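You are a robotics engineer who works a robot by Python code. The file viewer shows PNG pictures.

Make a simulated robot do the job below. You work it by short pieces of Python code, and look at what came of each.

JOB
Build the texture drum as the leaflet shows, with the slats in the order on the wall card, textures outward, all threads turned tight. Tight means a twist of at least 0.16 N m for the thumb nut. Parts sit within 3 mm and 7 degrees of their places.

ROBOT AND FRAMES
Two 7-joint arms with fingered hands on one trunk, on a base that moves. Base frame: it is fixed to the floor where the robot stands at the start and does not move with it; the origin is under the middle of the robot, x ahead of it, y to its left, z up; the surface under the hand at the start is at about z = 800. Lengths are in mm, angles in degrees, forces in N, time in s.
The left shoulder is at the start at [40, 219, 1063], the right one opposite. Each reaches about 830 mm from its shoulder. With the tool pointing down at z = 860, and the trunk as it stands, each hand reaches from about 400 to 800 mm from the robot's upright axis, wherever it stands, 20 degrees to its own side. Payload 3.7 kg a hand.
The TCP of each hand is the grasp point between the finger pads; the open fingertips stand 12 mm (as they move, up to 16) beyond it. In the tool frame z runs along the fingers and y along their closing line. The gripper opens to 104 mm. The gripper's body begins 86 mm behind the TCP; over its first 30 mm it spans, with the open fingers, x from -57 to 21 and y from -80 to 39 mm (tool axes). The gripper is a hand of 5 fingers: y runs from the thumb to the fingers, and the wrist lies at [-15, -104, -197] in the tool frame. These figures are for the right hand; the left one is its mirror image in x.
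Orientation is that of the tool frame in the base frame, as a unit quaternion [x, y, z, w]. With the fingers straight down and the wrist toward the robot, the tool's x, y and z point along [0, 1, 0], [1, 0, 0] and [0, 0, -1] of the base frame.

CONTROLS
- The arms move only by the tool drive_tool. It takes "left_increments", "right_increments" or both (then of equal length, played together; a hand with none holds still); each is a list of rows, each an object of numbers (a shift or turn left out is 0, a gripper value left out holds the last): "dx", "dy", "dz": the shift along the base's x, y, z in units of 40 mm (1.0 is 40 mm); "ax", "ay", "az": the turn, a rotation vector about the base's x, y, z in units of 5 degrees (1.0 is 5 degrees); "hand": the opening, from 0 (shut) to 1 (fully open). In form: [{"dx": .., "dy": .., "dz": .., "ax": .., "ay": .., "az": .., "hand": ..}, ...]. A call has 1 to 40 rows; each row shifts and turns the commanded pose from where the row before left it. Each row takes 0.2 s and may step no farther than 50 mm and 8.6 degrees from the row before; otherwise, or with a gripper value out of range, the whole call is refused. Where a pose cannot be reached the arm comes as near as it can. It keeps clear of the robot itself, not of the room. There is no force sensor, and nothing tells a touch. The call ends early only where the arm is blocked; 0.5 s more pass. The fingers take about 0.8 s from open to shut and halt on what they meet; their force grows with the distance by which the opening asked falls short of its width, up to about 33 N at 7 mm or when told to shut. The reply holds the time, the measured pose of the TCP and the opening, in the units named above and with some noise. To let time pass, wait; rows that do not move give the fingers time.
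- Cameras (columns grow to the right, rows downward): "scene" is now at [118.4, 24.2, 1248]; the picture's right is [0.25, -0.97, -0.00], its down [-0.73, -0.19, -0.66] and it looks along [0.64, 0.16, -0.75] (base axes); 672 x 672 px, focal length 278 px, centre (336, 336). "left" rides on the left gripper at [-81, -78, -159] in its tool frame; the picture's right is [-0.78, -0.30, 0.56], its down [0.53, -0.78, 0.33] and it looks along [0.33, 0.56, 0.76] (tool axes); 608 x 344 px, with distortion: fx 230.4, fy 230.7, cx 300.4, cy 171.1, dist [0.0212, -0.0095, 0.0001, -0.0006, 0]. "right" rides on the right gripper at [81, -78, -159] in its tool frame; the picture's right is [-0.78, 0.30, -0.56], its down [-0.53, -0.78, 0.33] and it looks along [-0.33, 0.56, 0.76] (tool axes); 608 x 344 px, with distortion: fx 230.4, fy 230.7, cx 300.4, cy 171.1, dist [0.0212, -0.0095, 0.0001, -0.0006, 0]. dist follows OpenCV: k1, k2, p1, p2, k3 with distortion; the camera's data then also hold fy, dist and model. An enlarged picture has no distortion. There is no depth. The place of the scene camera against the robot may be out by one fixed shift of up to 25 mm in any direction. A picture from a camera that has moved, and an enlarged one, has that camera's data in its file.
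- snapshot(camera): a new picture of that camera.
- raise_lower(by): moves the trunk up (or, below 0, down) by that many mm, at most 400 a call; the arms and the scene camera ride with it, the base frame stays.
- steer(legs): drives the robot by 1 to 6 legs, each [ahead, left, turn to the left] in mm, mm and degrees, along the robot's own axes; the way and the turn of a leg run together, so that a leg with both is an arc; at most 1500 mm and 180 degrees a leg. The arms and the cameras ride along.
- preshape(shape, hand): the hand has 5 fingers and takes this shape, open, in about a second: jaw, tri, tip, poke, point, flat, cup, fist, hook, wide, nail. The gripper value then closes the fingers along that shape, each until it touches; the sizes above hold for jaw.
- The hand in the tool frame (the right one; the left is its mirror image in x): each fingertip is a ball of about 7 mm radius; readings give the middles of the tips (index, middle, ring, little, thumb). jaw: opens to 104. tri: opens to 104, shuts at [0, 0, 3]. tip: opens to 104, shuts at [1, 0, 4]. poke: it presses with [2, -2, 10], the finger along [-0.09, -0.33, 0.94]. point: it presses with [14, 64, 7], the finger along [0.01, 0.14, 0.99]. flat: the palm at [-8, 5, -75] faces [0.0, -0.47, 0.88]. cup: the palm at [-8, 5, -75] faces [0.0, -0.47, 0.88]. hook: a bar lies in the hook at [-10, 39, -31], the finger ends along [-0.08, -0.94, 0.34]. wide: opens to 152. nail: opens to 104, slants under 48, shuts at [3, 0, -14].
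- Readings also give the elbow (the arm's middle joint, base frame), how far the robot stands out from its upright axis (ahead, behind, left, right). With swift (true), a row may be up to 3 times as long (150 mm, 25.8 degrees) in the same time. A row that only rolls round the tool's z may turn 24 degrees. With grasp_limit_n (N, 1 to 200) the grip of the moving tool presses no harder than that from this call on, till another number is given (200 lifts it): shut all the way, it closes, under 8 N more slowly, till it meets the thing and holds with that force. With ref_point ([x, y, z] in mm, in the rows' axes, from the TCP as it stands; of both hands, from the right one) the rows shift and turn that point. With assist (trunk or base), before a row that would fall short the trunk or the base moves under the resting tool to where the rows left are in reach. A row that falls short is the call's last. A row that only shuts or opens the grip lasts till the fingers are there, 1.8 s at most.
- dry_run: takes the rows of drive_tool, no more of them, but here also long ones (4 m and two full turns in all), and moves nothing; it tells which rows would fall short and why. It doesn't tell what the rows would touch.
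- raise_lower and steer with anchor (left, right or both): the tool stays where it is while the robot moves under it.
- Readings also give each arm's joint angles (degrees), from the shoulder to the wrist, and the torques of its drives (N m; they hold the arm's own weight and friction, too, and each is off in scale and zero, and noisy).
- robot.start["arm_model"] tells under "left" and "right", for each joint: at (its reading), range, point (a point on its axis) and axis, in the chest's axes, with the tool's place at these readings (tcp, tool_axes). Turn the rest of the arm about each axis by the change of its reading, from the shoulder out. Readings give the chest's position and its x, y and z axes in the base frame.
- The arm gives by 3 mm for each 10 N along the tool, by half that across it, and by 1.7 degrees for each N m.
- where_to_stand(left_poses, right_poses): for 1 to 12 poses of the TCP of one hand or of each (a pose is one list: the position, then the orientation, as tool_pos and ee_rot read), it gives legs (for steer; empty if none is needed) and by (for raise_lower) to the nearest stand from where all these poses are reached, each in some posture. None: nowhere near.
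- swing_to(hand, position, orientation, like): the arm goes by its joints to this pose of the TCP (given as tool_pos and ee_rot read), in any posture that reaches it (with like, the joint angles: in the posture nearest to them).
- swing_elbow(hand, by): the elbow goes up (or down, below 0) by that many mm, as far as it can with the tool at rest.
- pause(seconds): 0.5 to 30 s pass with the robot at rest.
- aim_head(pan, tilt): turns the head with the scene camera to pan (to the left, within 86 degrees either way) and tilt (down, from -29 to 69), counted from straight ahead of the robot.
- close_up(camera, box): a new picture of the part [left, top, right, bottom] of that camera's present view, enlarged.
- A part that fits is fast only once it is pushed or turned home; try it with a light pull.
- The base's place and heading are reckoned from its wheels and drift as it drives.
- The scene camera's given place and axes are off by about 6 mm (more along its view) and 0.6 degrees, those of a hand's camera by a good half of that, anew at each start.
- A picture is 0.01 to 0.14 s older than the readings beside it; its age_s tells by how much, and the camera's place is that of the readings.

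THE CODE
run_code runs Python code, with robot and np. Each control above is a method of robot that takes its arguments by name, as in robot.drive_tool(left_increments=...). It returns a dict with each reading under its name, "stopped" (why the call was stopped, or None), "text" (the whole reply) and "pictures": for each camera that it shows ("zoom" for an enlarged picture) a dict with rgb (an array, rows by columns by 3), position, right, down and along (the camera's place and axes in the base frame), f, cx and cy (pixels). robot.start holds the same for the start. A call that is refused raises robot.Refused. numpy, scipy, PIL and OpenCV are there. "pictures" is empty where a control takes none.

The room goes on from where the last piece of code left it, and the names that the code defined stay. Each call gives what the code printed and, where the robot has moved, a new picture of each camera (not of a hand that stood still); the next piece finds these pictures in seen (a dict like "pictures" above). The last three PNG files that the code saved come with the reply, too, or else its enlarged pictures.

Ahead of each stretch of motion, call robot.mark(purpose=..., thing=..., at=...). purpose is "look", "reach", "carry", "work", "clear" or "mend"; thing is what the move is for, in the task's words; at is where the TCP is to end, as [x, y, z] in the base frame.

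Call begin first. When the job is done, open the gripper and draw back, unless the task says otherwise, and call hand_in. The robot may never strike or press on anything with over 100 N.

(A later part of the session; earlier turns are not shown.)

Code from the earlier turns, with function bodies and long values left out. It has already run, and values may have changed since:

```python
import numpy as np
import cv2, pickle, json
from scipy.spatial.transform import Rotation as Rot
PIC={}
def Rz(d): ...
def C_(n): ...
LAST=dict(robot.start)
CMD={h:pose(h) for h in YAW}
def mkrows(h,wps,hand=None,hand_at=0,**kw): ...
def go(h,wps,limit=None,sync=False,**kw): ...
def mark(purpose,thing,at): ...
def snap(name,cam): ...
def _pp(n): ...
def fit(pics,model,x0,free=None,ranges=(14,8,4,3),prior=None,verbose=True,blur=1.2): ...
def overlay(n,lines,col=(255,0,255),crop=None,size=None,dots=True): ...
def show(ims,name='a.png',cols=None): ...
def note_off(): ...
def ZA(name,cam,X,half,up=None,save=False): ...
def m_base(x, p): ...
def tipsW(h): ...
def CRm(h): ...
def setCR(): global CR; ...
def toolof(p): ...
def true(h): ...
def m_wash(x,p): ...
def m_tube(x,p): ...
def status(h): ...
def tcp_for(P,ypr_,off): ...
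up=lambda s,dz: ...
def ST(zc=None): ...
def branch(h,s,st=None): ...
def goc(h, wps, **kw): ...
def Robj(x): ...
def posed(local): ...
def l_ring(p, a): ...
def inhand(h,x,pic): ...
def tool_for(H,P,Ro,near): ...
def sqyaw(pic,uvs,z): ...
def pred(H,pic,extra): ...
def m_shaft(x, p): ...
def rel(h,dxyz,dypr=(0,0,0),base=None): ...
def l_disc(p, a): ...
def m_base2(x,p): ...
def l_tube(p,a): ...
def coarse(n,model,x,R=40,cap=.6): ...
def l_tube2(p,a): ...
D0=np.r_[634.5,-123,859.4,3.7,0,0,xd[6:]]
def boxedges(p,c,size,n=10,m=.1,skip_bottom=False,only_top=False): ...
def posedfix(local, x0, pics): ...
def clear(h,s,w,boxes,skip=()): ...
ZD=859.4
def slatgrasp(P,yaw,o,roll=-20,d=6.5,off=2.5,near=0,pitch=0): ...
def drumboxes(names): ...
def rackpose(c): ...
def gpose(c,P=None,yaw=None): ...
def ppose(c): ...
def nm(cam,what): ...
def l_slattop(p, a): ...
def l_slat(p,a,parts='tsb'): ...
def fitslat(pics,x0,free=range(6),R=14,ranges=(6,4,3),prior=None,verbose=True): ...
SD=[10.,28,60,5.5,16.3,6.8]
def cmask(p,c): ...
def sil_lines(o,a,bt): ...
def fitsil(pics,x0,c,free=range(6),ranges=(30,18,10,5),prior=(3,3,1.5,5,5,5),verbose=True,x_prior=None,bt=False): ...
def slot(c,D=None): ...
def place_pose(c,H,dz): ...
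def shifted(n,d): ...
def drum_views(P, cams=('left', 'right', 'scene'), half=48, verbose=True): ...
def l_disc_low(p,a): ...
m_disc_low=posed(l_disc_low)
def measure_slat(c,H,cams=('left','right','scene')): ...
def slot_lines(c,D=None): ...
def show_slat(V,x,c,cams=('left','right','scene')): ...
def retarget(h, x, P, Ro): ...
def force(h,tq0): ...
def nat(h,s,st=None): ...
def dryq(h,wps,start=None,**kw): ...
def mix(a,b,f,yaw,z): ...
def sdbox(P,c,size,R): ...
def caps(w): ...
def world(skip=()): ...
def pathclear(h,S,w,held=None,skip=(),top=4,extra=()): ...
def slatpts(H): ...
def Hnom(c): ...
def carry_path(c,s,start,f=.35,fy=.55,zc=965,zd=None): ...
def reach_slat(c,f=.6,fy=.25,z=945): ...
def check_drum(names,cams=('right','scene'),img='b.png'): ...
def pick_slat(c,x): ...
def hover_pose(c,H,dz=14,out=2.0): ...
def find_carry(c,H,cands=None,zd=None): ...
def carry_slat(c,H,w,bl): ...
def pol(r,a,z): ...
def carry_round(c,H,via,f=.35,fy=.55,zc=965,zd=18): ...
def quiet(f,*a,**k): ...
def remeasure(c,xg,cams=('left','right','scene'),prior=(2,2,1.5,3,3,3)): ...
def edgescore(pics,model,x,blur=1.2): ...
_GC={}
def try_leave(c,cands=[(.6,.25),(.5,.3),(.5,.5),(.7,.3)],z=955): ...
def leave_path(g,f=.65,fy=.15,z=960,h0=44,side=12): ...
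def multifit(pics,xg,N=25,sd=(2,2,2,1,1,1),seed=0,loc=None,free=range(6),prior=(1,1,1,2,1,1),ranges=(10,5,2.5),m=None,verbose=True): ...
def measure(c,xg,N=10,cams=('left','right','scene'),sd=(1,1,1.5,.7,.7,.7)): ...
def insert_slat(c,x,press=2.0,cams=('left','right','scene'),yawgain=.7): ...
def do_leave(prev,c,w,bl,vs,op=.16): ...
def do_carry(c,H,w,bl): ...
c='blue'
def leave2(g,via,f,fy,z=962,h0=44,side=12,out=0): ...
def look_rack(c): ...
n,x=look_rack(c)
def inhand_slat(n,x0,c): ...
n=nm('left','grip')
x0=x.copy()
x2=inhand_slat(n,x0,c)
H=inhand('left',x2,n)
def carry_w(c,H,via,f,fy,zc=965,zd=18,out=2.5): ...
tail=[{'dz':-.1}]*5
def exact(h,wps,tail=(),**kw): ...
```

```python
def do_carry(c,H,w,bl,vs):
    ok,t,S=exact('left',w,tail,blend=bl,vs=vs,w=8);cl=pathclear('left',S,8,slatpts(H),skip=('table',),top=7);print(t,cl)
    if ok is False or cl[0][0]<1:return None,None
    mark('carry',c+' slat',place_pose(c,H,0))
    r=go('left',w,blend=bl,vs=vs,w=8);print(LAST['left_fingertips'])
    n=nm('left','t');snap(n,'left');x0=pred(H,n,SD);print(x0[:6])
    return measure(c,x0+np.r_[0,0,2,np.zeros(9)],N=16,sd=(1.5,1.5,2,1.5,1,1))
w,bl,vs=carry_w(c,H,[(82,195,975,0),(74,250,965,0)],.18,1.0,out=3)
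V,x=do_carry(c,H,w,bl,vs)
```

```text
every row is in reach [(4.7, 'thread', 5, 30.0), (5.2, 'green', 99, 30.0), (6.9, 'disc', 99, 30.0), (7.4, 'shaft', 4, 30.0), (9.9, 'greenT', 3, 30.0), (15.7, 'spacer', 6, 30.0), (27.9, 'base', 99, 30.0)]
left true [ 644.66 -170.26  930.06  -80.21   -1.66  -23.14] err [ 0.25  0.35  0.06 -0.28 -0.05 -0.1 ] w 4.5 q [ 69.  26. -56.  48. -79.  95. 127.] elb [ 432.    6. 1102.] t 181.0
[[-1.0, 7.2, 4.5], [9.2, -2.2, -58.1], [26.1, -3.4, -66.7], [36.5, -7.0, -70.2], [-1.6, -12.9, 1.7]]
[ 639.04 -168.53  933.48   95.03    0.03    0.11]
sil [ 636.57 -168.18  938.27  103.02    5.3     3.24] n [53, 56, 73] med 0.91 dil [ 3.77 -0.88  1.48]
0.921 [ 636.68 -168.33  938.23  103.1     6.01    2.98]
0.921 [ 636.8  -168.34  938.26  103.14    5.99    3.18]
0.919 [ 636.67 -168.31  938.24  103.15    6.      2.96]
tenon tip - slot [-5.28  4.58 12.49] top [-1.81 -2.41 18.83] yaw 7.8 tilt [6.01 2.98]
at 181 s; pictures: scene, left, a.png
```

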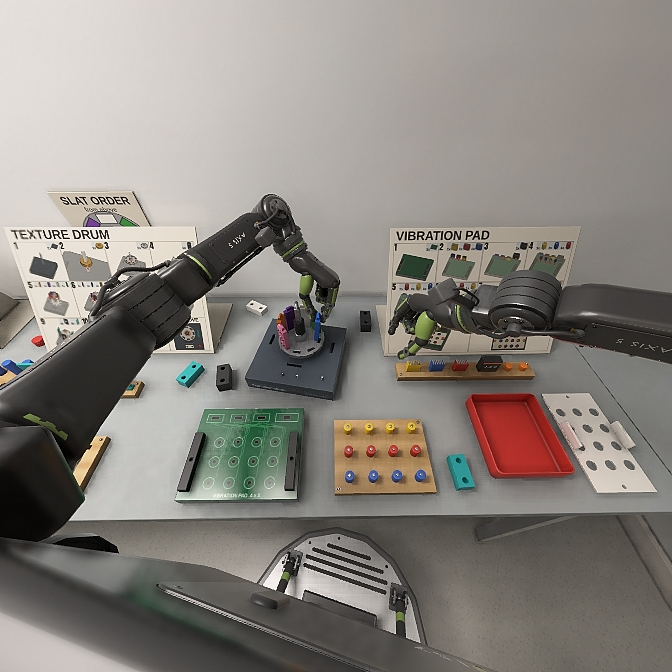

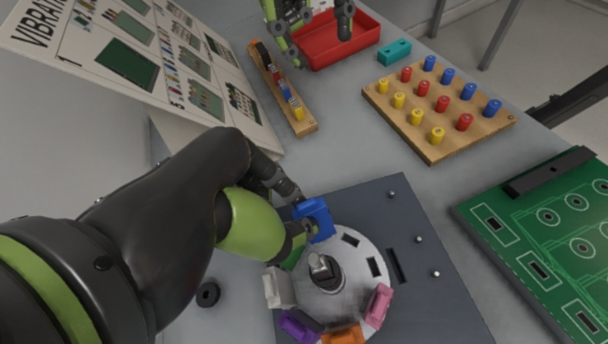

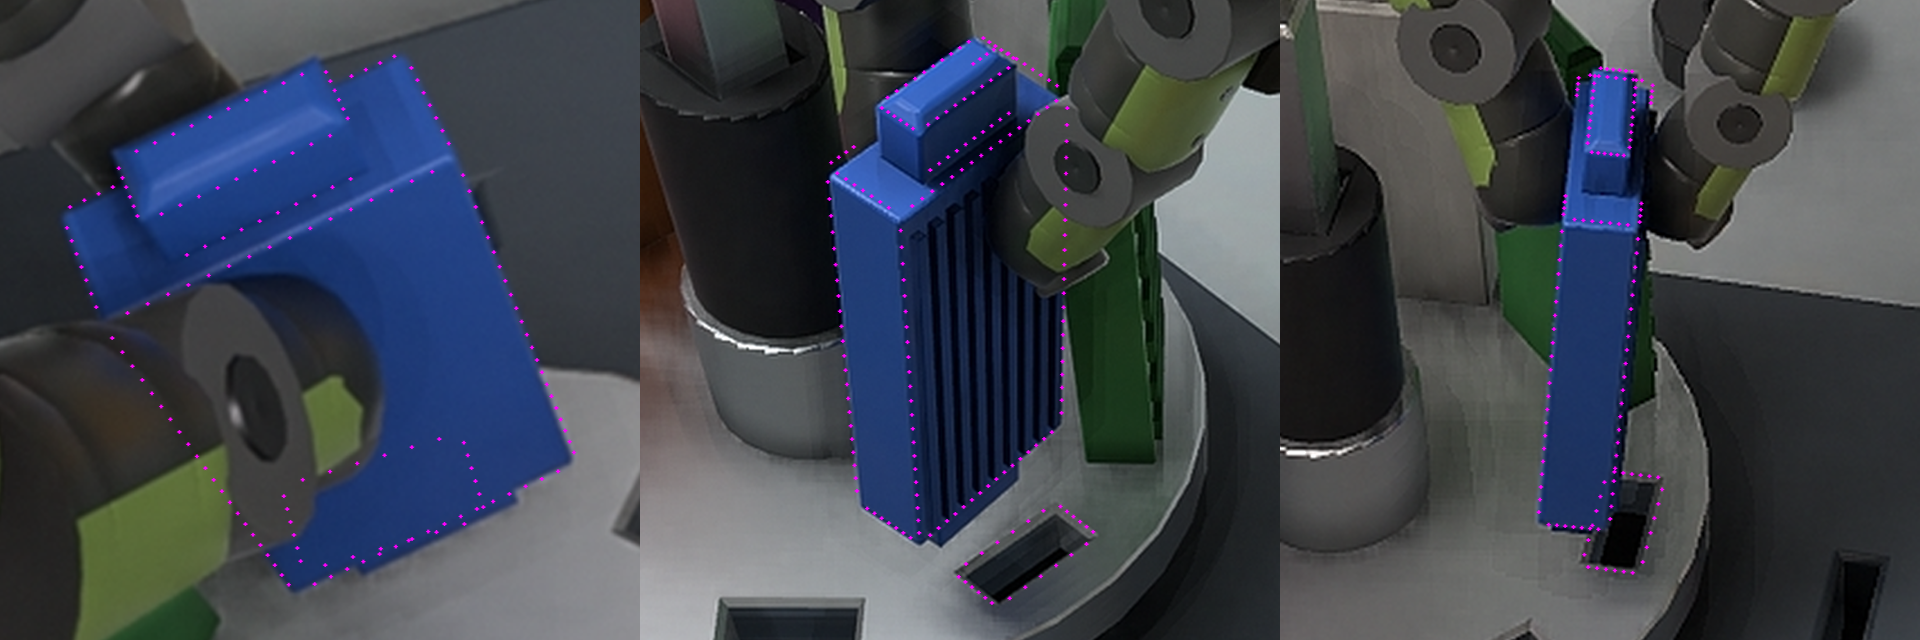

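```python
xa=multifit([V['right'],V['scene']],x,N=10,sd=(.7,.7,1,1,.5,.5));P,y=slot(c)
print(xa[:3]+Robj(xa)@[0,0,-66.8]-[P[0],P[1],ZD])
xm=(x+xa)/2
s=retarget('left',xm,P+[0,0,-.5],Rz(y));print(s,CMD['left'])
# true tool pose relative to the slat: from the left camera alone
nl=nm('left','g');ZA(nl,'left',x[:3]-[0,0,25],45);xl=x.copy();xl[:3]=x0[:3] if False else x[:3]+(np.array(PIC[nl]['position'])-np.array(_pp(V['left'])['position']))
xl=fit([nl],posedfix(l_slat,xl,[nl]),xl,free=[0,1,2,3,4,5],ranges=(8,4,2.5),prior=[1,1,.5,1,.5,.5]+[1]*6);H=inhand('left',xl,nl);print(H[0])
st=place_pose(c,H,0);print(st)
for dz in(14,7,0):print(dz,pathclear('left',np.array([up(st,dz),up(st,dz)]),8,top=5),pathclear('left',np.array([up(st,dz),up(st,dz)]),17,top=3))
print(branch('left',s),dryq('left',[up(s,11.5),up(s,-2)],v=5)[1])
```

```text
0.985 [ 636.29 -168.3   938.16  102.94    5.94    2.79]
0.983 [ 636.29 -168.29  938.11  102.95    5.95    2.77]
0.976 [ 636.05 -168.28  937.98  103.19    6.      2.44]
[-5.44  4.52 12.4 ]
[ 646.31 -170.11  911.4   -87.68    4.78  -21.24] [ 644.4  -170.61  930.    -79.92   -1.61  -23.04]
fit [ 639.14 -171.83  937.15  103.37    6.27    2.95   10.     28.     60.      5.5    16.3     6.8 ] n 95 med 0.52 in 0.93
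[-8.03  0.41 -4.29]
[ 644.42 -165.94  912.48  -88.32    5.02  -21.3 ]
14 [(4.2, 'green', 3, 0.0), (5.7, 'shaft', 4, 0.0), (7.2, 'greenT', 3, 0.0), (8.0, 'thread', 5, 0.0), (10.5, 'spacer', 6, 0.0)] [(3.6, 'shaft', 4, 0.0), (6.0, 'spacer', 6, 0.0), (6.3, 'green', 3, 0.0)]
7 [(3.7, 'green', 3, 0.0), (5.7, 'shaft', 4, 0.0), (6.8, 'spacer', 3, 0.0), (6.9, 'greenT', 3, 0.0), (8.0, 'thread', 5, 0.0)] [(3.2, 'spacer', 3, 0.0), (3.6, 'shaft', 4, 0.0), (6.1, 'green', 3, 0.0)]
0 [(1.9, 'spacer', 4, 0.0), (3.6, 'greenT', 7, 0.0), (3.7, 'green', 3, 0.0), (5.7, 'shaft', 4, 0.0), (8.0, 'thread', 5, 0.0)] [(-1.0, 'spacer', 4, 0.0), (3.6, 'greenT', 7, 0.0), (3.6, 'shaft', 4, 0.0)]
d 589 m 31 [  85   24 -111   39  -29   84  101] | m 27 [ 79  25 -94  39 137 -87 -74] every row is in reach
at 181 s; pictures: scene, 1012_zoom.png
```

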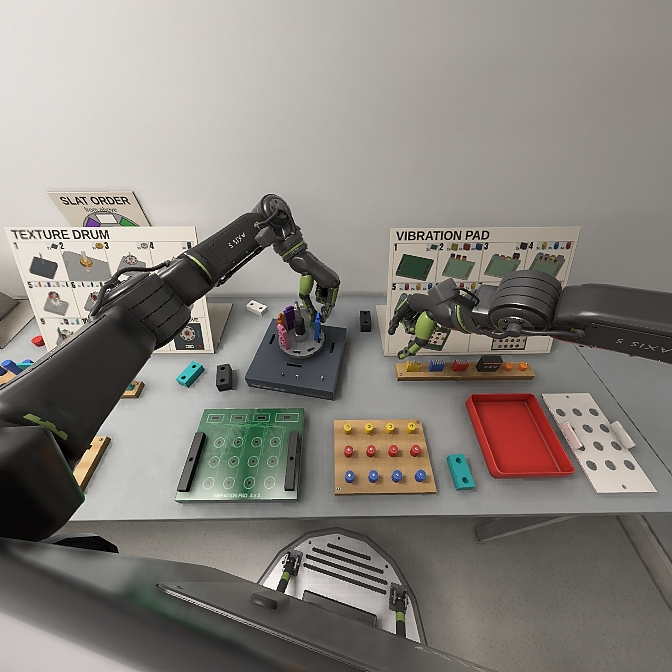

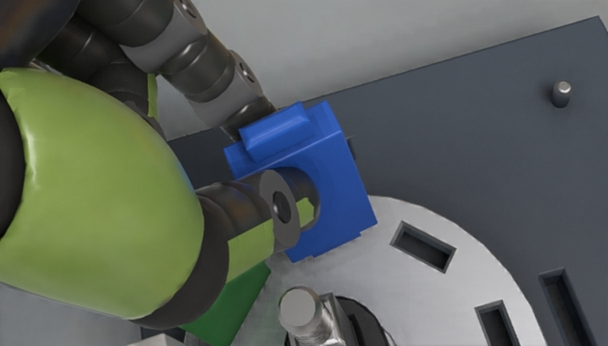

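```python
mark('work',c+' slat',s)
go('left',[up(s,14.5),up(s,10.5)],v=6,w=4,blend=2)
V,x=measure(c,np.r_[P+[0,0,10],y,0,0,SD])
```

```text
left true [ 647.68 -169.75  922.53  -88.05    4.88  -21.36] err [ 1.37  0.36  0.64 -0.37  0.11 -0.12] w 4.3 q [ 69.  22. -55.  39. -76.  98. 113.] elb [ 435.  -11. 1104.] t 182.3
sil [ 641.26 -160.64  927.21  463.28   -5.74   -4.92] n [28, 23, 53] med 1.08 dil [1.82 0.25 3.08]
0.619 [ 641.57 -160.37  927.3   462.37   -5.83   -4.4 ]
0.617 [ 641.59 -160.3   926.22  462.87   -5.89   -4.47]
0.617 [ 641.46 -160.67  927.51  461.55   -5.8    -4.38]
tenon tip - slot [ 8.2  -1.23  1.64] top [3.09 5.55 7.9 ] yaw 7.1 tilt [-5.83 -4.4 ]
at 182 s; pictures: scene, left, a.png
```

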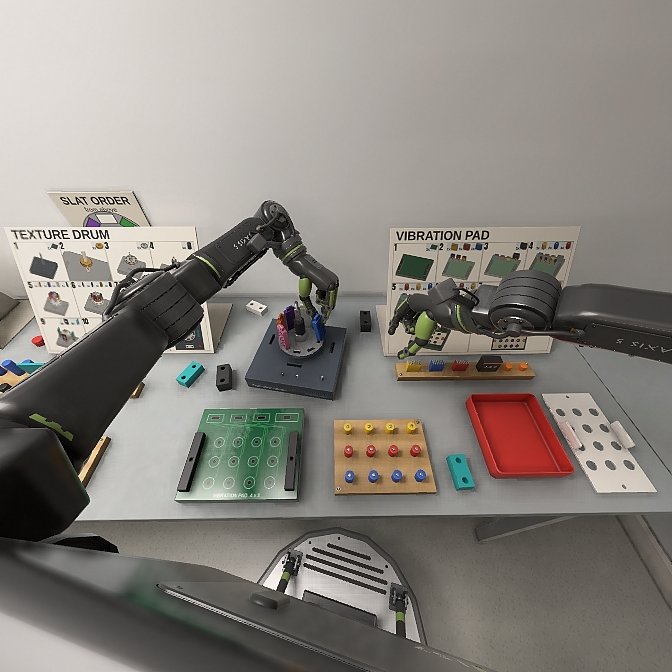

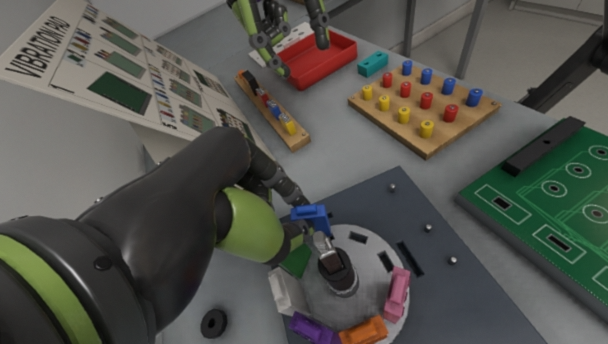

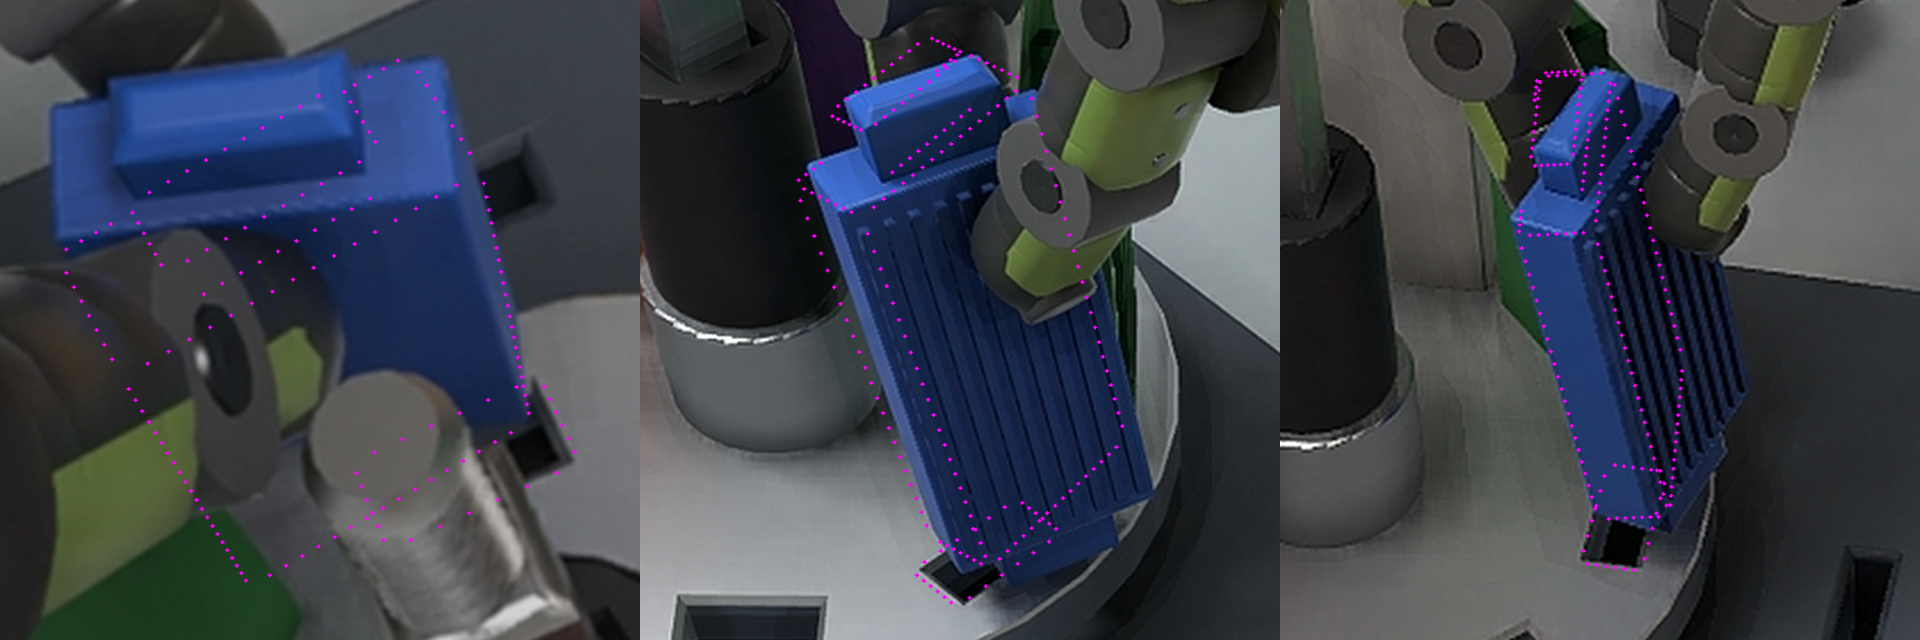

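```python
print(LAST['left_fingertips'],{k:v for k,v in LAST.items() if k.startswith('left') and 'finger' not in k})
ims=[]
for cam in('left','right','scene'):
    n=nm(cam,'b');ZA(n,cam,P+[0,8,-10],75);im=PIC[n]['rgb'];print(im.shape)
    if cam!='scene':
        h_,w_=im.shape[:2];im=im[:,w_//2-h_//2:w_//2+h_//2]
    ims.append(cv2.resize(im,(800,800),interpolation=cv2.INTER_CUBIC))
show(ims[1:],'a.png');show(ims[:1],'b.png')
```

```text
[[-2.5, 6.1, 4.1], [9.2, -2.2, -58.1], [26.1, -3.4, -66.7], [36.5, -7.0, -70.2], [3.2, -12.2, 1.7]] {'left_tool_pos': [647.7, -170.6, 922.9], 'left_ee_rot': [0.982, 0.009, -0.184, 0.046], 'left_width': 4.3, 'left_shape': 'tip', 'left_joint angles': [69.0, 22.5, -55.2, 39.4, -76.3, 98.3, 112.6], 'left_joint torques': [13.81, 2.31, 2.87, 4.72, 0.65, -0.09, -0.15], 'left_elbow': [435.1, -11.2, 1103.8], "left joints allow a turn about the tool's z of": [10.0, -40.0]}
(830, 1459, 3)
(830, 1459, 3)
(1075, 1075, 3)
at 182 s; pictures: a.png, b.png
```

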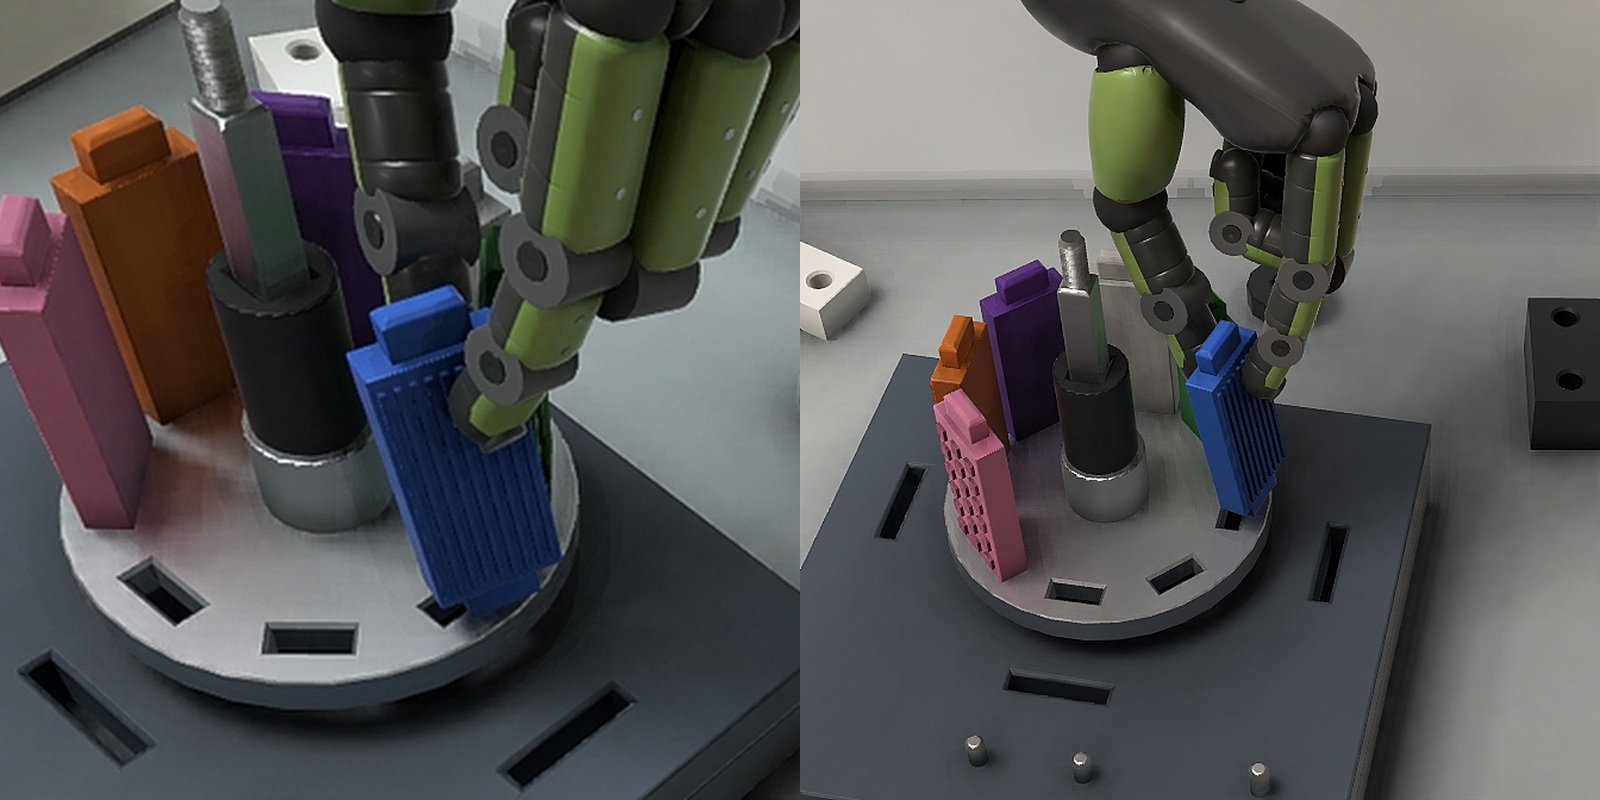

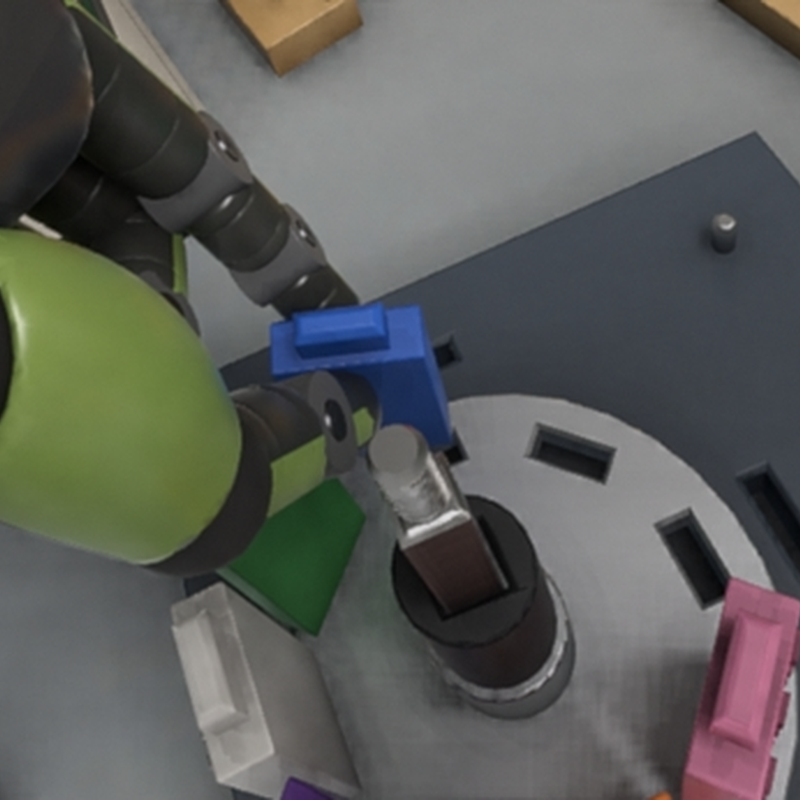

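```python
V=drum_views(P+[0,0,-25]);pics=[V[k] for k in('left','right','scene')]
out=[]
for yw in(-15,-25):
  for tx in(-6,-12):
    for ty in(-4,2):
        xg=np.r_[P+[0,0,10],y+yw,tx,ty,SD]
        xg=fitsil(pics,xg,c,bt=True,prior=(4,4,3,10,10,10),verbose=False)
        m=posedfix(l_slat,xg,pics);xg=fit(pics,m,xg,free=range(6),ranges=(8,4,2.5),prior=[1,1,1,2,1,1]+[1]*6,verbose=False);out.append((edgescore(pics,m,xg),xg))
out.sort(key=lambda a:-a[0])
for s_,x_ in out[:4]:print(round(s_,3),x_[:6])
x=multifit(pics,out[0][1],N=10,sd=(.7,.7,1,1.5,.7,.7));show_slat(V,x,c)
print('tenon tip - slot',x[:3]+Robj(x)@[0,0,-66.8]-[P[0],P[1],ZD],'top',x[:3]-P,'yaw',round((x[3]-y+180)%360-180,1),'tilt',x[4:6])
```

```text
left disc [ 1.95 -0.38 -2.27] 6.14
right disc [ 1.22 -1.68 -0.71] 5.56
scene disc [-0.41 -0.47  0.14] 5.64
0.933 [ 641.31 -164.78  928.46  436.48   -6.29   -2.62]
0.933 [ 641.31 -164.78  928.46  436.48   -6.29   -2.62]
0.933 [ 641.3  -164.78  928.46  436.46   -6.29   -2.63]
0.933 [ 641.31 -164.78  928.46  436.48   -6.28   -2.62]
0.938 [ 641.37 -164.8   928.45  436.45   -6.21   -2.56]
0.934 [ 641.3  -164.77  928.46  436.53   -6.23   -2.66]
0.934 [ 641.31 -164.78  928.46  436.51   -6.21   -2.65]
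tenon tip - slot [ 5.85 -6.11  2.71] top [2.88 1.12 9.05] yaw -18.9 tilt [-6.21 -2.56]
at 182 s; pictures: a.png
```

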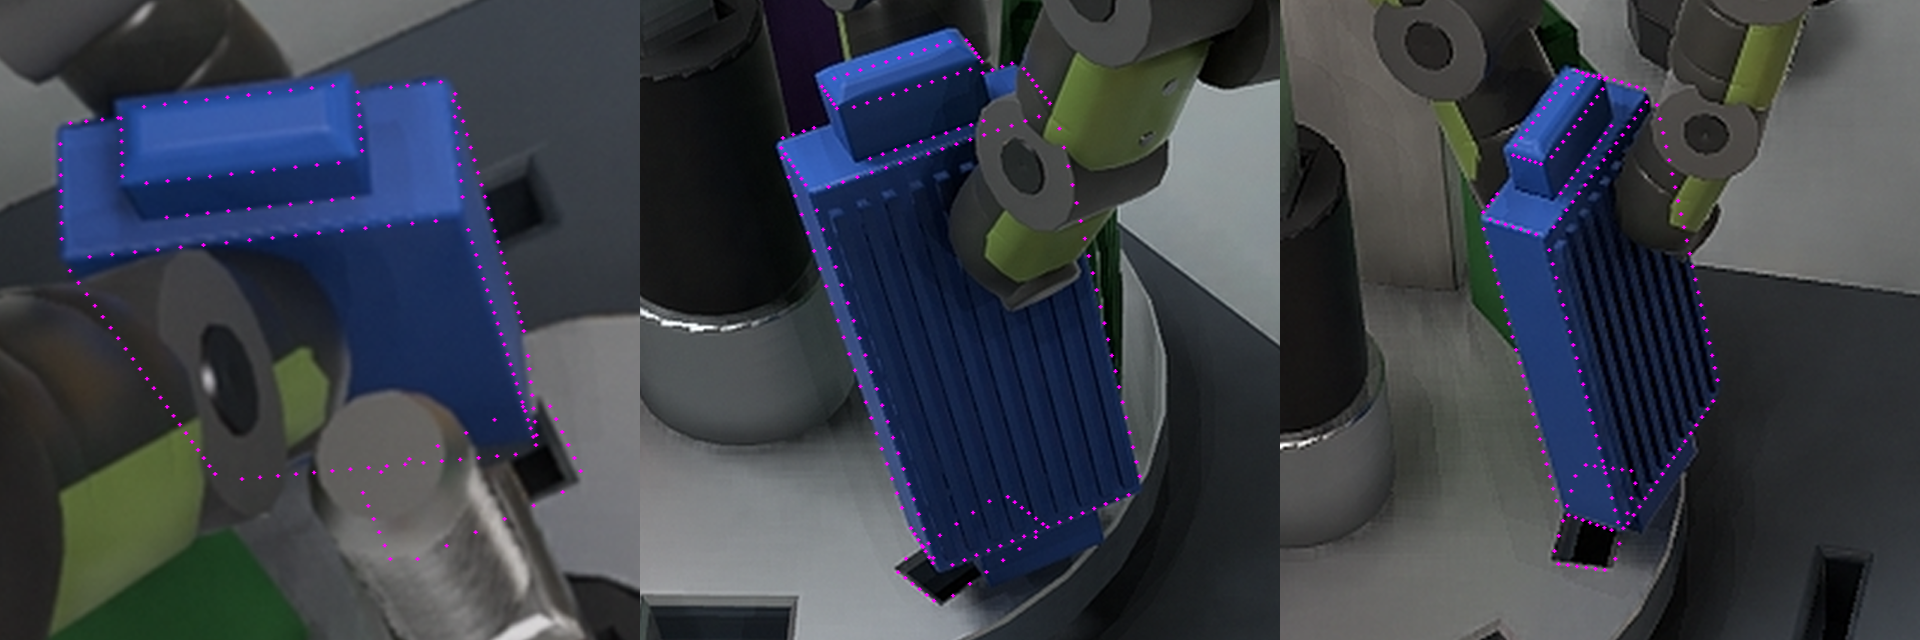

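```python
def body(x):
    G=np.array([[a,b,z] for a in(-6,5) for b in(-14,-7,0,7,14) for z in np.linspace(-60,0,13)]);return x[:3]+G@Robj(x).T
B=world()
for nme,xx in(('now',x),('before',xm)):print(nme,{k:round(float(sdbox(body(xx),*B[k]).min()),1) for k in('green','spacer','disc')})
s=retarget('left',x,P+[0,0,-.5],Rz(y));print(s,CMD['left'])
nl=nm('left','g');ZA(nl,'left',x[:3]-[0,0,25],45);xl=x.copy();xl[:3]=x[:3]+(np.array(PIC[nl]['position'])-np.array(_pp(V['left'])['position']))
xl=fit([nl],posedfix(l_slat,xl,[nl]),xl,free=[0,1,2,3,4,5],ranges=(8,4,2.5),prior=[1,1,.5,1,.5,.5]+[1]*6);H2=inhand('left',xl,nl);print(H2[0])
st=place_pose(c,H2,0);print(st)
sn=tool_for(H2,x[:3],Robj(x),-88);print('now',sn,pathclear('left',np.array([sn,sn]),8,top=6))
for dz in(10,0):print(dz,pathclear('left',np.array([up(st,dz),up(st,dz)]),8,top=5),pathclear('left',np.array([up(st,dz),up(st,dz)]),17,top=3))
print(dryq('left',[up(s,11.5),up(s,-2)],v=5)[1])
Pg,yg=slot('green');xg=np.r_[Pg,yg,0,0,SD]
show([overlay(V[k+'_d'],posed(l_slat)(xg,V[k+'_d']),crop=60,size=640) for k in('left','right','scene')],'a.png')
```

```text
now {'green': 3.7, 'spacer': 23.8, 'disc': 7.9}
before {'green': 6.9, 'spacer': 21.6, 'disc': 18.1}
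[ 644.35 -168.74  911.6   -68.76   -1.54  -23.54] [ 646.31 -170.11  921.9   -87.68    4.78  -21.24]
fit [ 644.29 -166.22  929.98  438.61   -7.83   -1.62   10.     28.     60.      5.5    16.3     6.8 ] n 116 med 0.91 in 0.77
[-5.97 -2.73 -6.25]
[ 642.15 -167.1   911.2   -71.28   -3.05  -22.72]
now [ 644.81 -167.97  920.69  -90.14    3.16  -20.15] [(2.1, 'green', 3, 0.0), (5.2, 'greenT', 3, 0.0), (8.2, 'shaft', 4, 0.0), (8.7, 'thread', 5, 0.0), (9.9, 'spacer', 3, 0.0), (19.7, 'white', 4, 0.0)]
10 [(-4.3, 'thread', 5, 0.0), (-1.3, 'shaft', 4, 0.0), (9.2, 'green', 3, 0.0), (9.5, 'greenT', 7, 0.0), (10.6, 'spacer', 3, 0.0)] [(-4.8, 'thread', 5, 0.0), (-3.0, 'shaft', 4, 0.0), (7.2, 'spacer', 3, 0.0)]
0 [(-5.3, 'shaft', 5, 0.0), (-4.3, 'thread', 5, 0.0), (0.6, 'greenT', 7, 0.0), (4.1, 'spacer', 4, 0.0), (5.6, 'green', 7, 0.0)] [(-5.6, 'shaft', 5, 0.0), (-4.8, 'thread', 5, 0.0), (0.6, 'greenT', 7, 0.0)]
every row is in reach
at 182 s; pictures: scene, a.png
```

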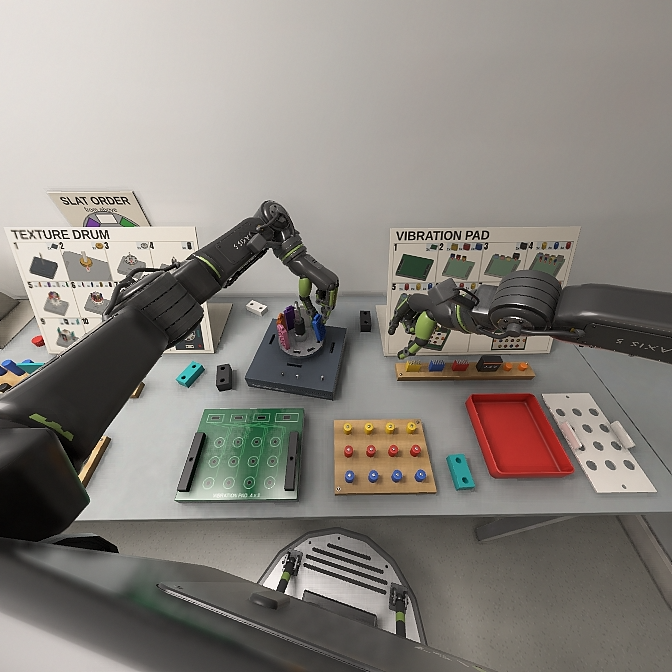

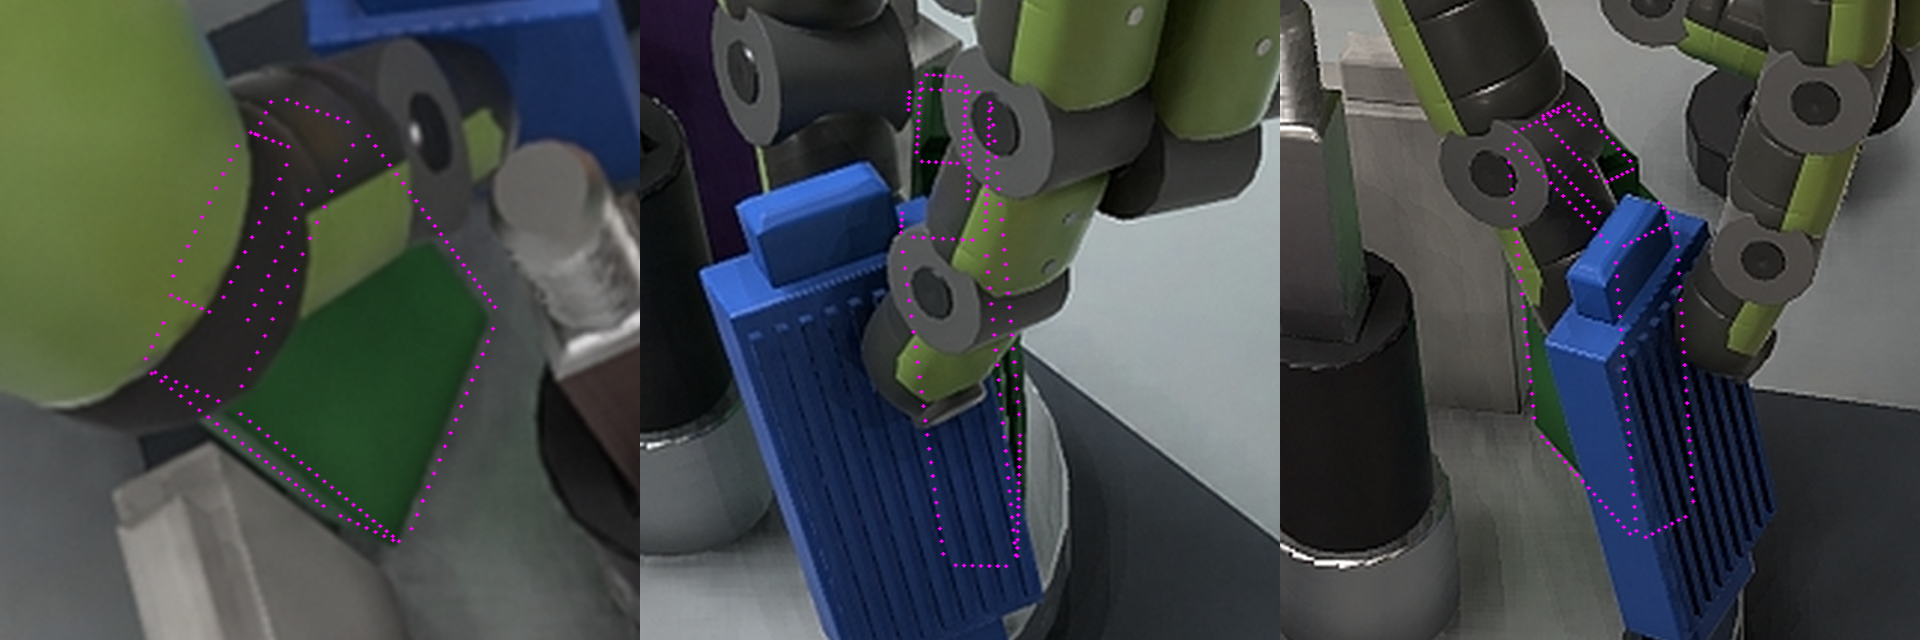

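```python
xl=x.copy();xl[:3]=x[:3]+(np.array(PIC[nl]['position'])-np.array(_pp(V['left'])['position']))
xl=fit([nl],posedfix(l_slat,xl,[nl]),xl,free=[0,1,2],ranges=(8,4,2.5));H2=inhand('left',xl,nl);print(H2[0])
_caps0=caps
THX=0.
def caps(w):
    C=_caps0(w);out=[]
    for i,(a,b,r) in enumerate(C):
        if i in(3,4,5,6):
            a=np.array(a,float);b=np.array(b,float)
            a[0]-=THX*(a[2]+85)/88;b[0]-=THX*(b[2]+85)/88
        out.append((a,b,r))
    return out
THX=3.0
def lean_pose(c,out,side,dyaw,dz):
    # slat pose with its tenon tip over the slot, leaning outward / along the slot
    P,y=slot(c);R=Rz(y+dyaw)@Rot.from_euler('yx',[-out,side],degrees=True).as_matrix()
    tip=np.r_[P[:2],ZD-6.8+dz];return tip+R@[0,0,66.8],R
for out in(0,2,4):
  for side in(-2,0,2):
    for dyaw in(0,-3):
        Pp,R=lean_pose(c,out,side,dyaw,0);st=tool_for(H2,Pp,R,-70)
        print(out,side,dyaw,np.round(Pp-P,1),np.round(st[3:],1),pathclear('left',np.array([up(st,9),st]),8,top=4,held=slatpts(H2),skip=('disc',)))
```

```text
fit [ 644.43 -168.3   925.66  436.45   -6.21   -2.56   10.     28.     60.      5.5    16.3     6.8 ] n 96 med 0.8 in 0.76
[-4.27 -1.02 -2.09]
0 -2 0 [-2.3 -0.2 -0. ] [-69.   -0.9 -21.8] [(-8.7, 'thread', 5, 0.0), (-7.3, 'shaft', 5, 1.0), (3.5, 'green', 99, 0.0), (4.5, 'spacer', 4, 1.0)]
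0 -2 -3 [-2.3 -0.1 -0. ] [-72.   -0.9 -21.8] [(-6.6, 'thread', 5, 0.0), (-5.7, 'shaft', 5, 1.0), (3.6, 'green', 99, 0.0), (4.6, 'spacer', 4, 1.0)]
0 0 0 [0. 0. 0.] [-69.1  -1.5 -23.7] [(-4.9, 'thread', 5, 0.0), (-4.6, 'shaft', 5, 1.0), (3.3, 'green', 99, 0.0), (3.3, 'greenT', 7, 1.0)]
0 0 -3 [0. 0. 0.] [-72.1  -1.5 -23.7] [(-2.8, 'thread', 5, 0.0), (-2.7, 'shaft', 5, 1.0), (3.4, 'green', 99, 0.0), (3.6, 'greenT', 7, 1.0)]
0 2 0 [ 2.3  0.2 -0. ] [-69.1  -2.  -25.6] [(-1.4, 'shaft', 5, 1.0), (-1.1, 'thread', 5, 0.0), (1.4, 'green', 99, 1.0), (2.3, 'greenT', 7, 1.0)]
0 2 -3 [ 2.3  0.1 -0. ] [-72.1  -2.  -25.6] [(0.6, 'shaft', 5, 1.0), (1.0, 'thread', 5, 0.0), (1.8, 'green', 99, 1.0), (2.7, 'greenT', 7, 1.0)]
2 -2 0 [-2.1 -2.5 -0.1] [-69.   -2.8 -21.2] [(-8.4, 'thread', 5, 0.0), (-6.1, 'shaft', 5, 1.0), (3.6, 'green', 99, 0.0), (5.8, 'greenT', 7, 1.0)]
2 -2 -3 [-2.2 -2.4 -0.1] [-72.   -2.8 -21.2] [(-6.4, 'thread', 5, 0.0), (-4.8, 'shaft', 5, 1.0), (3.8, 'green', 99, 0.0), (6.3, 'greenT', 7, 1.0)]
2 0 0 [ 0.2 -2.3 -0. ] [-69.1  -3.4 -23.2] [(-4.6, 'thread', 5, 0.0), (-3.7, 'shaft', 5, 1.0), (3.4, 'green', 99, 0.0), (4.3, 'greenT', 7, 1.0)]
2 0 -3 [ 0.1 -2.3 -0. ] [-72.1  -3.4 -23.2] [(-2.6, 'thread', 5, 0.0), (-2.1, 'shaft', 5, 1.0), (3.6, 'green', 99, 0.0), (4.9, 'greenT', 7, 1.0)]
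2 2 0 [ 2.5 -2.1 -0.1] [-69.2  -3.9 -25.1] [(-0.8, 'thread', 5, 0.0), (-0.7, 'shaft', 5, 1.0), (3.0, 'green', 99, 0.0), (3.4, 'greenT', 7, 1.0)]
2 2 -3 [ 2.4 -2.2 -0.1] [-72.2  -3.9 -25.1] [(1.1, 'shaft', 5, 1.0), (1.2, 'thread', 5, 0.0), (3.4, 'green', 99, 0.0), (4.1, 'greenT', 7, 1.0)]
4 -2 0 [-1.9 -4.9 -0.2] [-68.8  -4.8 -20.7] [(-6.3, 'thread', 5, 0.2), (-4.0, 'shaft', 5, 1.0), (3.7, 'green', 99, 0.0), (7.1, 'greenT', 7, 1.0)]
4 -2 -3 [-2.1 -4.7 -0.2] [-71.8  -4.8 -20.7] [(-4.6, 'thread', 5, 0.2), (-2.9, 'shaft', 5, 1.0), (4.0, 'green', 99, 0.0), (7.8, 'greenT', 7, 1.0)]
4 0 0 [ 0.4 -4.6 -0.2] [-69.   -5.3 -22.6] [(-3.2, 'thread', 5, 0.2), (-2.0, 'shaft', 5, 1.0), (3.5, 'green', 99, 0.0), (5.8, 'greenT', 7, 1.0)]
4 0 -3 [ 0.2 -4.7 -0.2] [-72.   -5.3 -22.6] [(-1.3, 'thread', 5, 0.2), (-0.5, 'shaft', 5, 1.0), (3.8, 'green', 99, 0.0), (6.6, 'greenT', 7, 1.0)]
4 2 0 [ 2.7 -4.4 -0.2] [-69.2  -5.9 -24.6] [(0.3, 'thread', 5, 0.0), (0.6, 'shaft', 5, 1.0), (3.3, 'green', 99, 0.0), (5.0, 'greenT', 7, 1.0)]
4 2 -3 [ 2.5 -4.6 -0.2] [-72.2  -5.9 -24.6] [(2.3, 'thread', 5, 0.0), (2.4, 'shaft', 5, 1.0), (3.6, 'green', 99, 0.0), (5.9, 'greenT', 7, 1.0)]
at 182 s; pictures: none, as the robot has not moved
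```

```python
Pp,R=lean_pose(c,2,2.3,-3,10);s=retarget('left',x,Pp,R);print(s,dryq('left',[s,up(s,-12)],v=6,w=5)[1])
mark('mend',c+' slat',s)
go('left',[s],v=8,w=6);print(LAST['left_fingertips'])
def measure2(c,xg):
    V=drum_views(np.array(xg[:3])-[0,0,35],verbose=False);pics=[V[k] for k in('left','right','scene')];out=[];P,y=slot(c);_GC.clear()
    for yw in(0,-12,12):
        xx=np.array(xg,float);xx[3]+=yw
        xx=fitsil(pics,xx,c,bt=True,prior=(4,4,3,10,8,8),verbose=False)
        m=posedfix(l_slat,xx,pics);xx=fit(pics,m,xx,free=range(6),ranges=(8,4,2.5),prior=[1,1,1,2,1,1]+[1]*6,verbose=False);out.append((edgescore(pics,m,xx),xx))
    out.sort(key=lambda a:-a[0]);x=multifit(pics,out[0][1],N=10,sd=(.7,.7,1,1.5,.7,.7));show_slat(V,x,c)
    print('tenon tip - slot',x[:3]+Robj(x)@[0,0,-66.8]-[P[0],P[1],ZD],'top',x[:3]-P,'yaw',round((x[3]-y+180)%360-180,1),'tilt',x[4:6],'disc yaw',V['yaw']);return V,x
V,x=measure2(c,np.r_[Pp,y-3,2,2,SD])
```

```text
[ 646.65 -171.02  921.67  -71.88   -4.09  -25.21] every row is in reach
left true [ 648.39 -172.31  921.22  -72.04   -3.73  -25.21] err [ 1.73 -1.29 -0.46 -0.17  0.36 -0.01] w 4.6 q [ 67.  27. -57.  50. -79.  90. 135.] elb [ 423.   13. 1096.] t 183.8
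[[-2.5, 6.1, 4.1], [9.2, -2.2, -58.1], [26.1, -3.4, -66.7], [36.5, -7.0, -70.2], [0.2, -12.1, 2.1]]
0.805 [ 641.13 -167.88  927.21  464.11    4.14    3.61]
0.802 [ 641.14 -167.83  927.09  464.19    3.97    3.71]
0.792 [ 641.11 -167.7   926.97  464.31    3.84    3.69]
tenon tip - slot [-1.56  2.85  1.32] top [ 2.64 -1.96  7.81] yaw 8.8 tilt [4.14 3.61] disc yaw 5.326191495589566
at 184 s; pictures: scene, left, a.png
```

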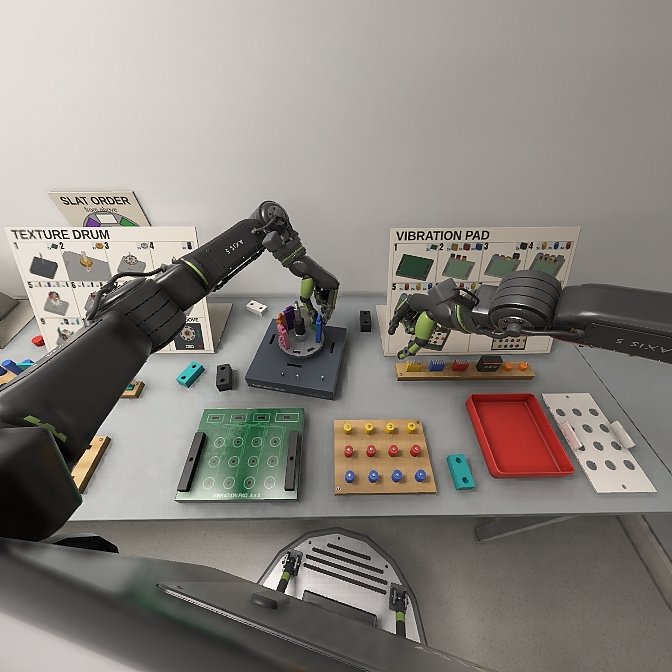

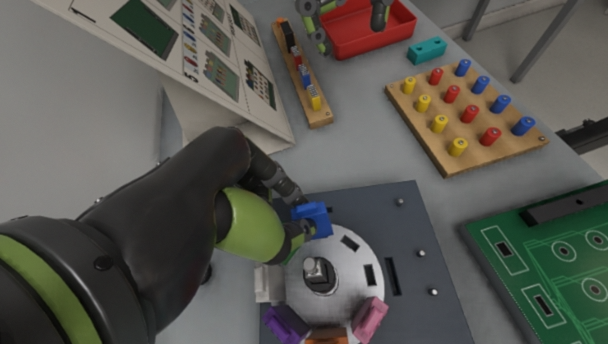

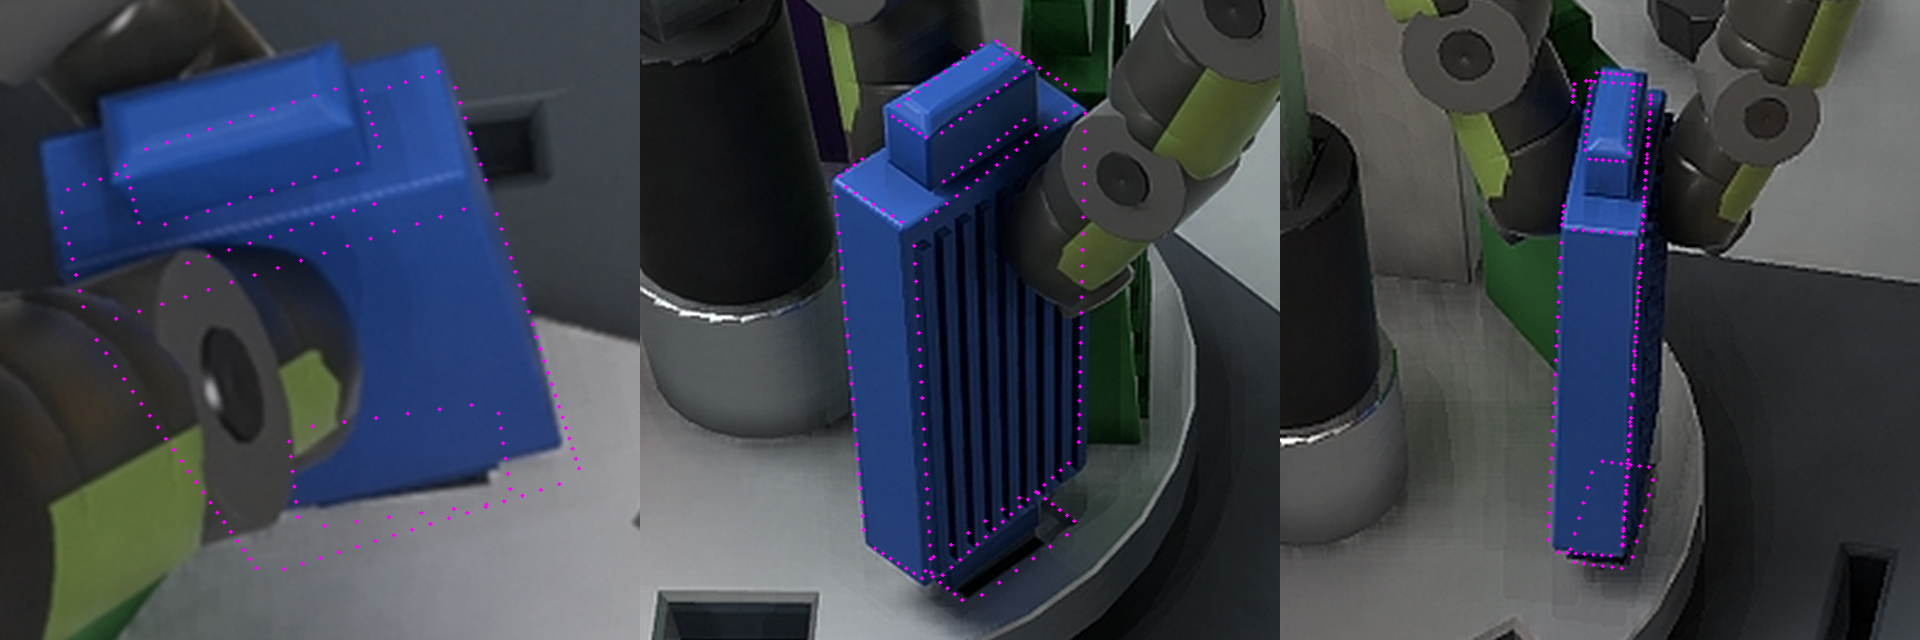

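```python
V=drum_views(P+[0,0,-25]);pics=[V['right'],V['scene']]
xg=x.copy();xg[3]-=4;xg[4]=3
x=multifit(pics,xg,N=24,sd=(1,1,1,3,1,1));show_slat(V,x,c)
print('tenon tip - slot',x[:3]+Robj(x)@[0,0,-66.8]-[P[0],P[1],ZD],'top',x[:3]-P,'yaw',round((x[3]-y+180)%360-180,1),'tilt',x[4:6],'disc yaw',V['yaw'])
show([overlay(V[k+'_d'],m_disc_low(D0,_pp(V[k+'_d'])),crop=40,size=640) for k in('left','right','scene')],'b.png')
```

```text
left disc [ 0.69 -0.48 -1.37] 8.39
right disc [ 0.43 -1.88  0.  ] 6.02
scene disc [-0.54 -0.2  -0.01] 5.06
1.026 [ 641.03 -169.1   928.12  458.75    2.87    3.77]
1.018 [ 641.05 -169.    928.1   458.82    2.78    3.73]
1.018 [ 640.86 -169.16  927.93  458.61    3.05    3.49]
tenon tip - slot [-1.85  0.16  2.15] top [ 2.54 -3.18  8.72] yaw 3.4 tilt [2.87 3.77] disc yaw 6.021286186185861
at 184 s; pictures: a.png, b.png
```

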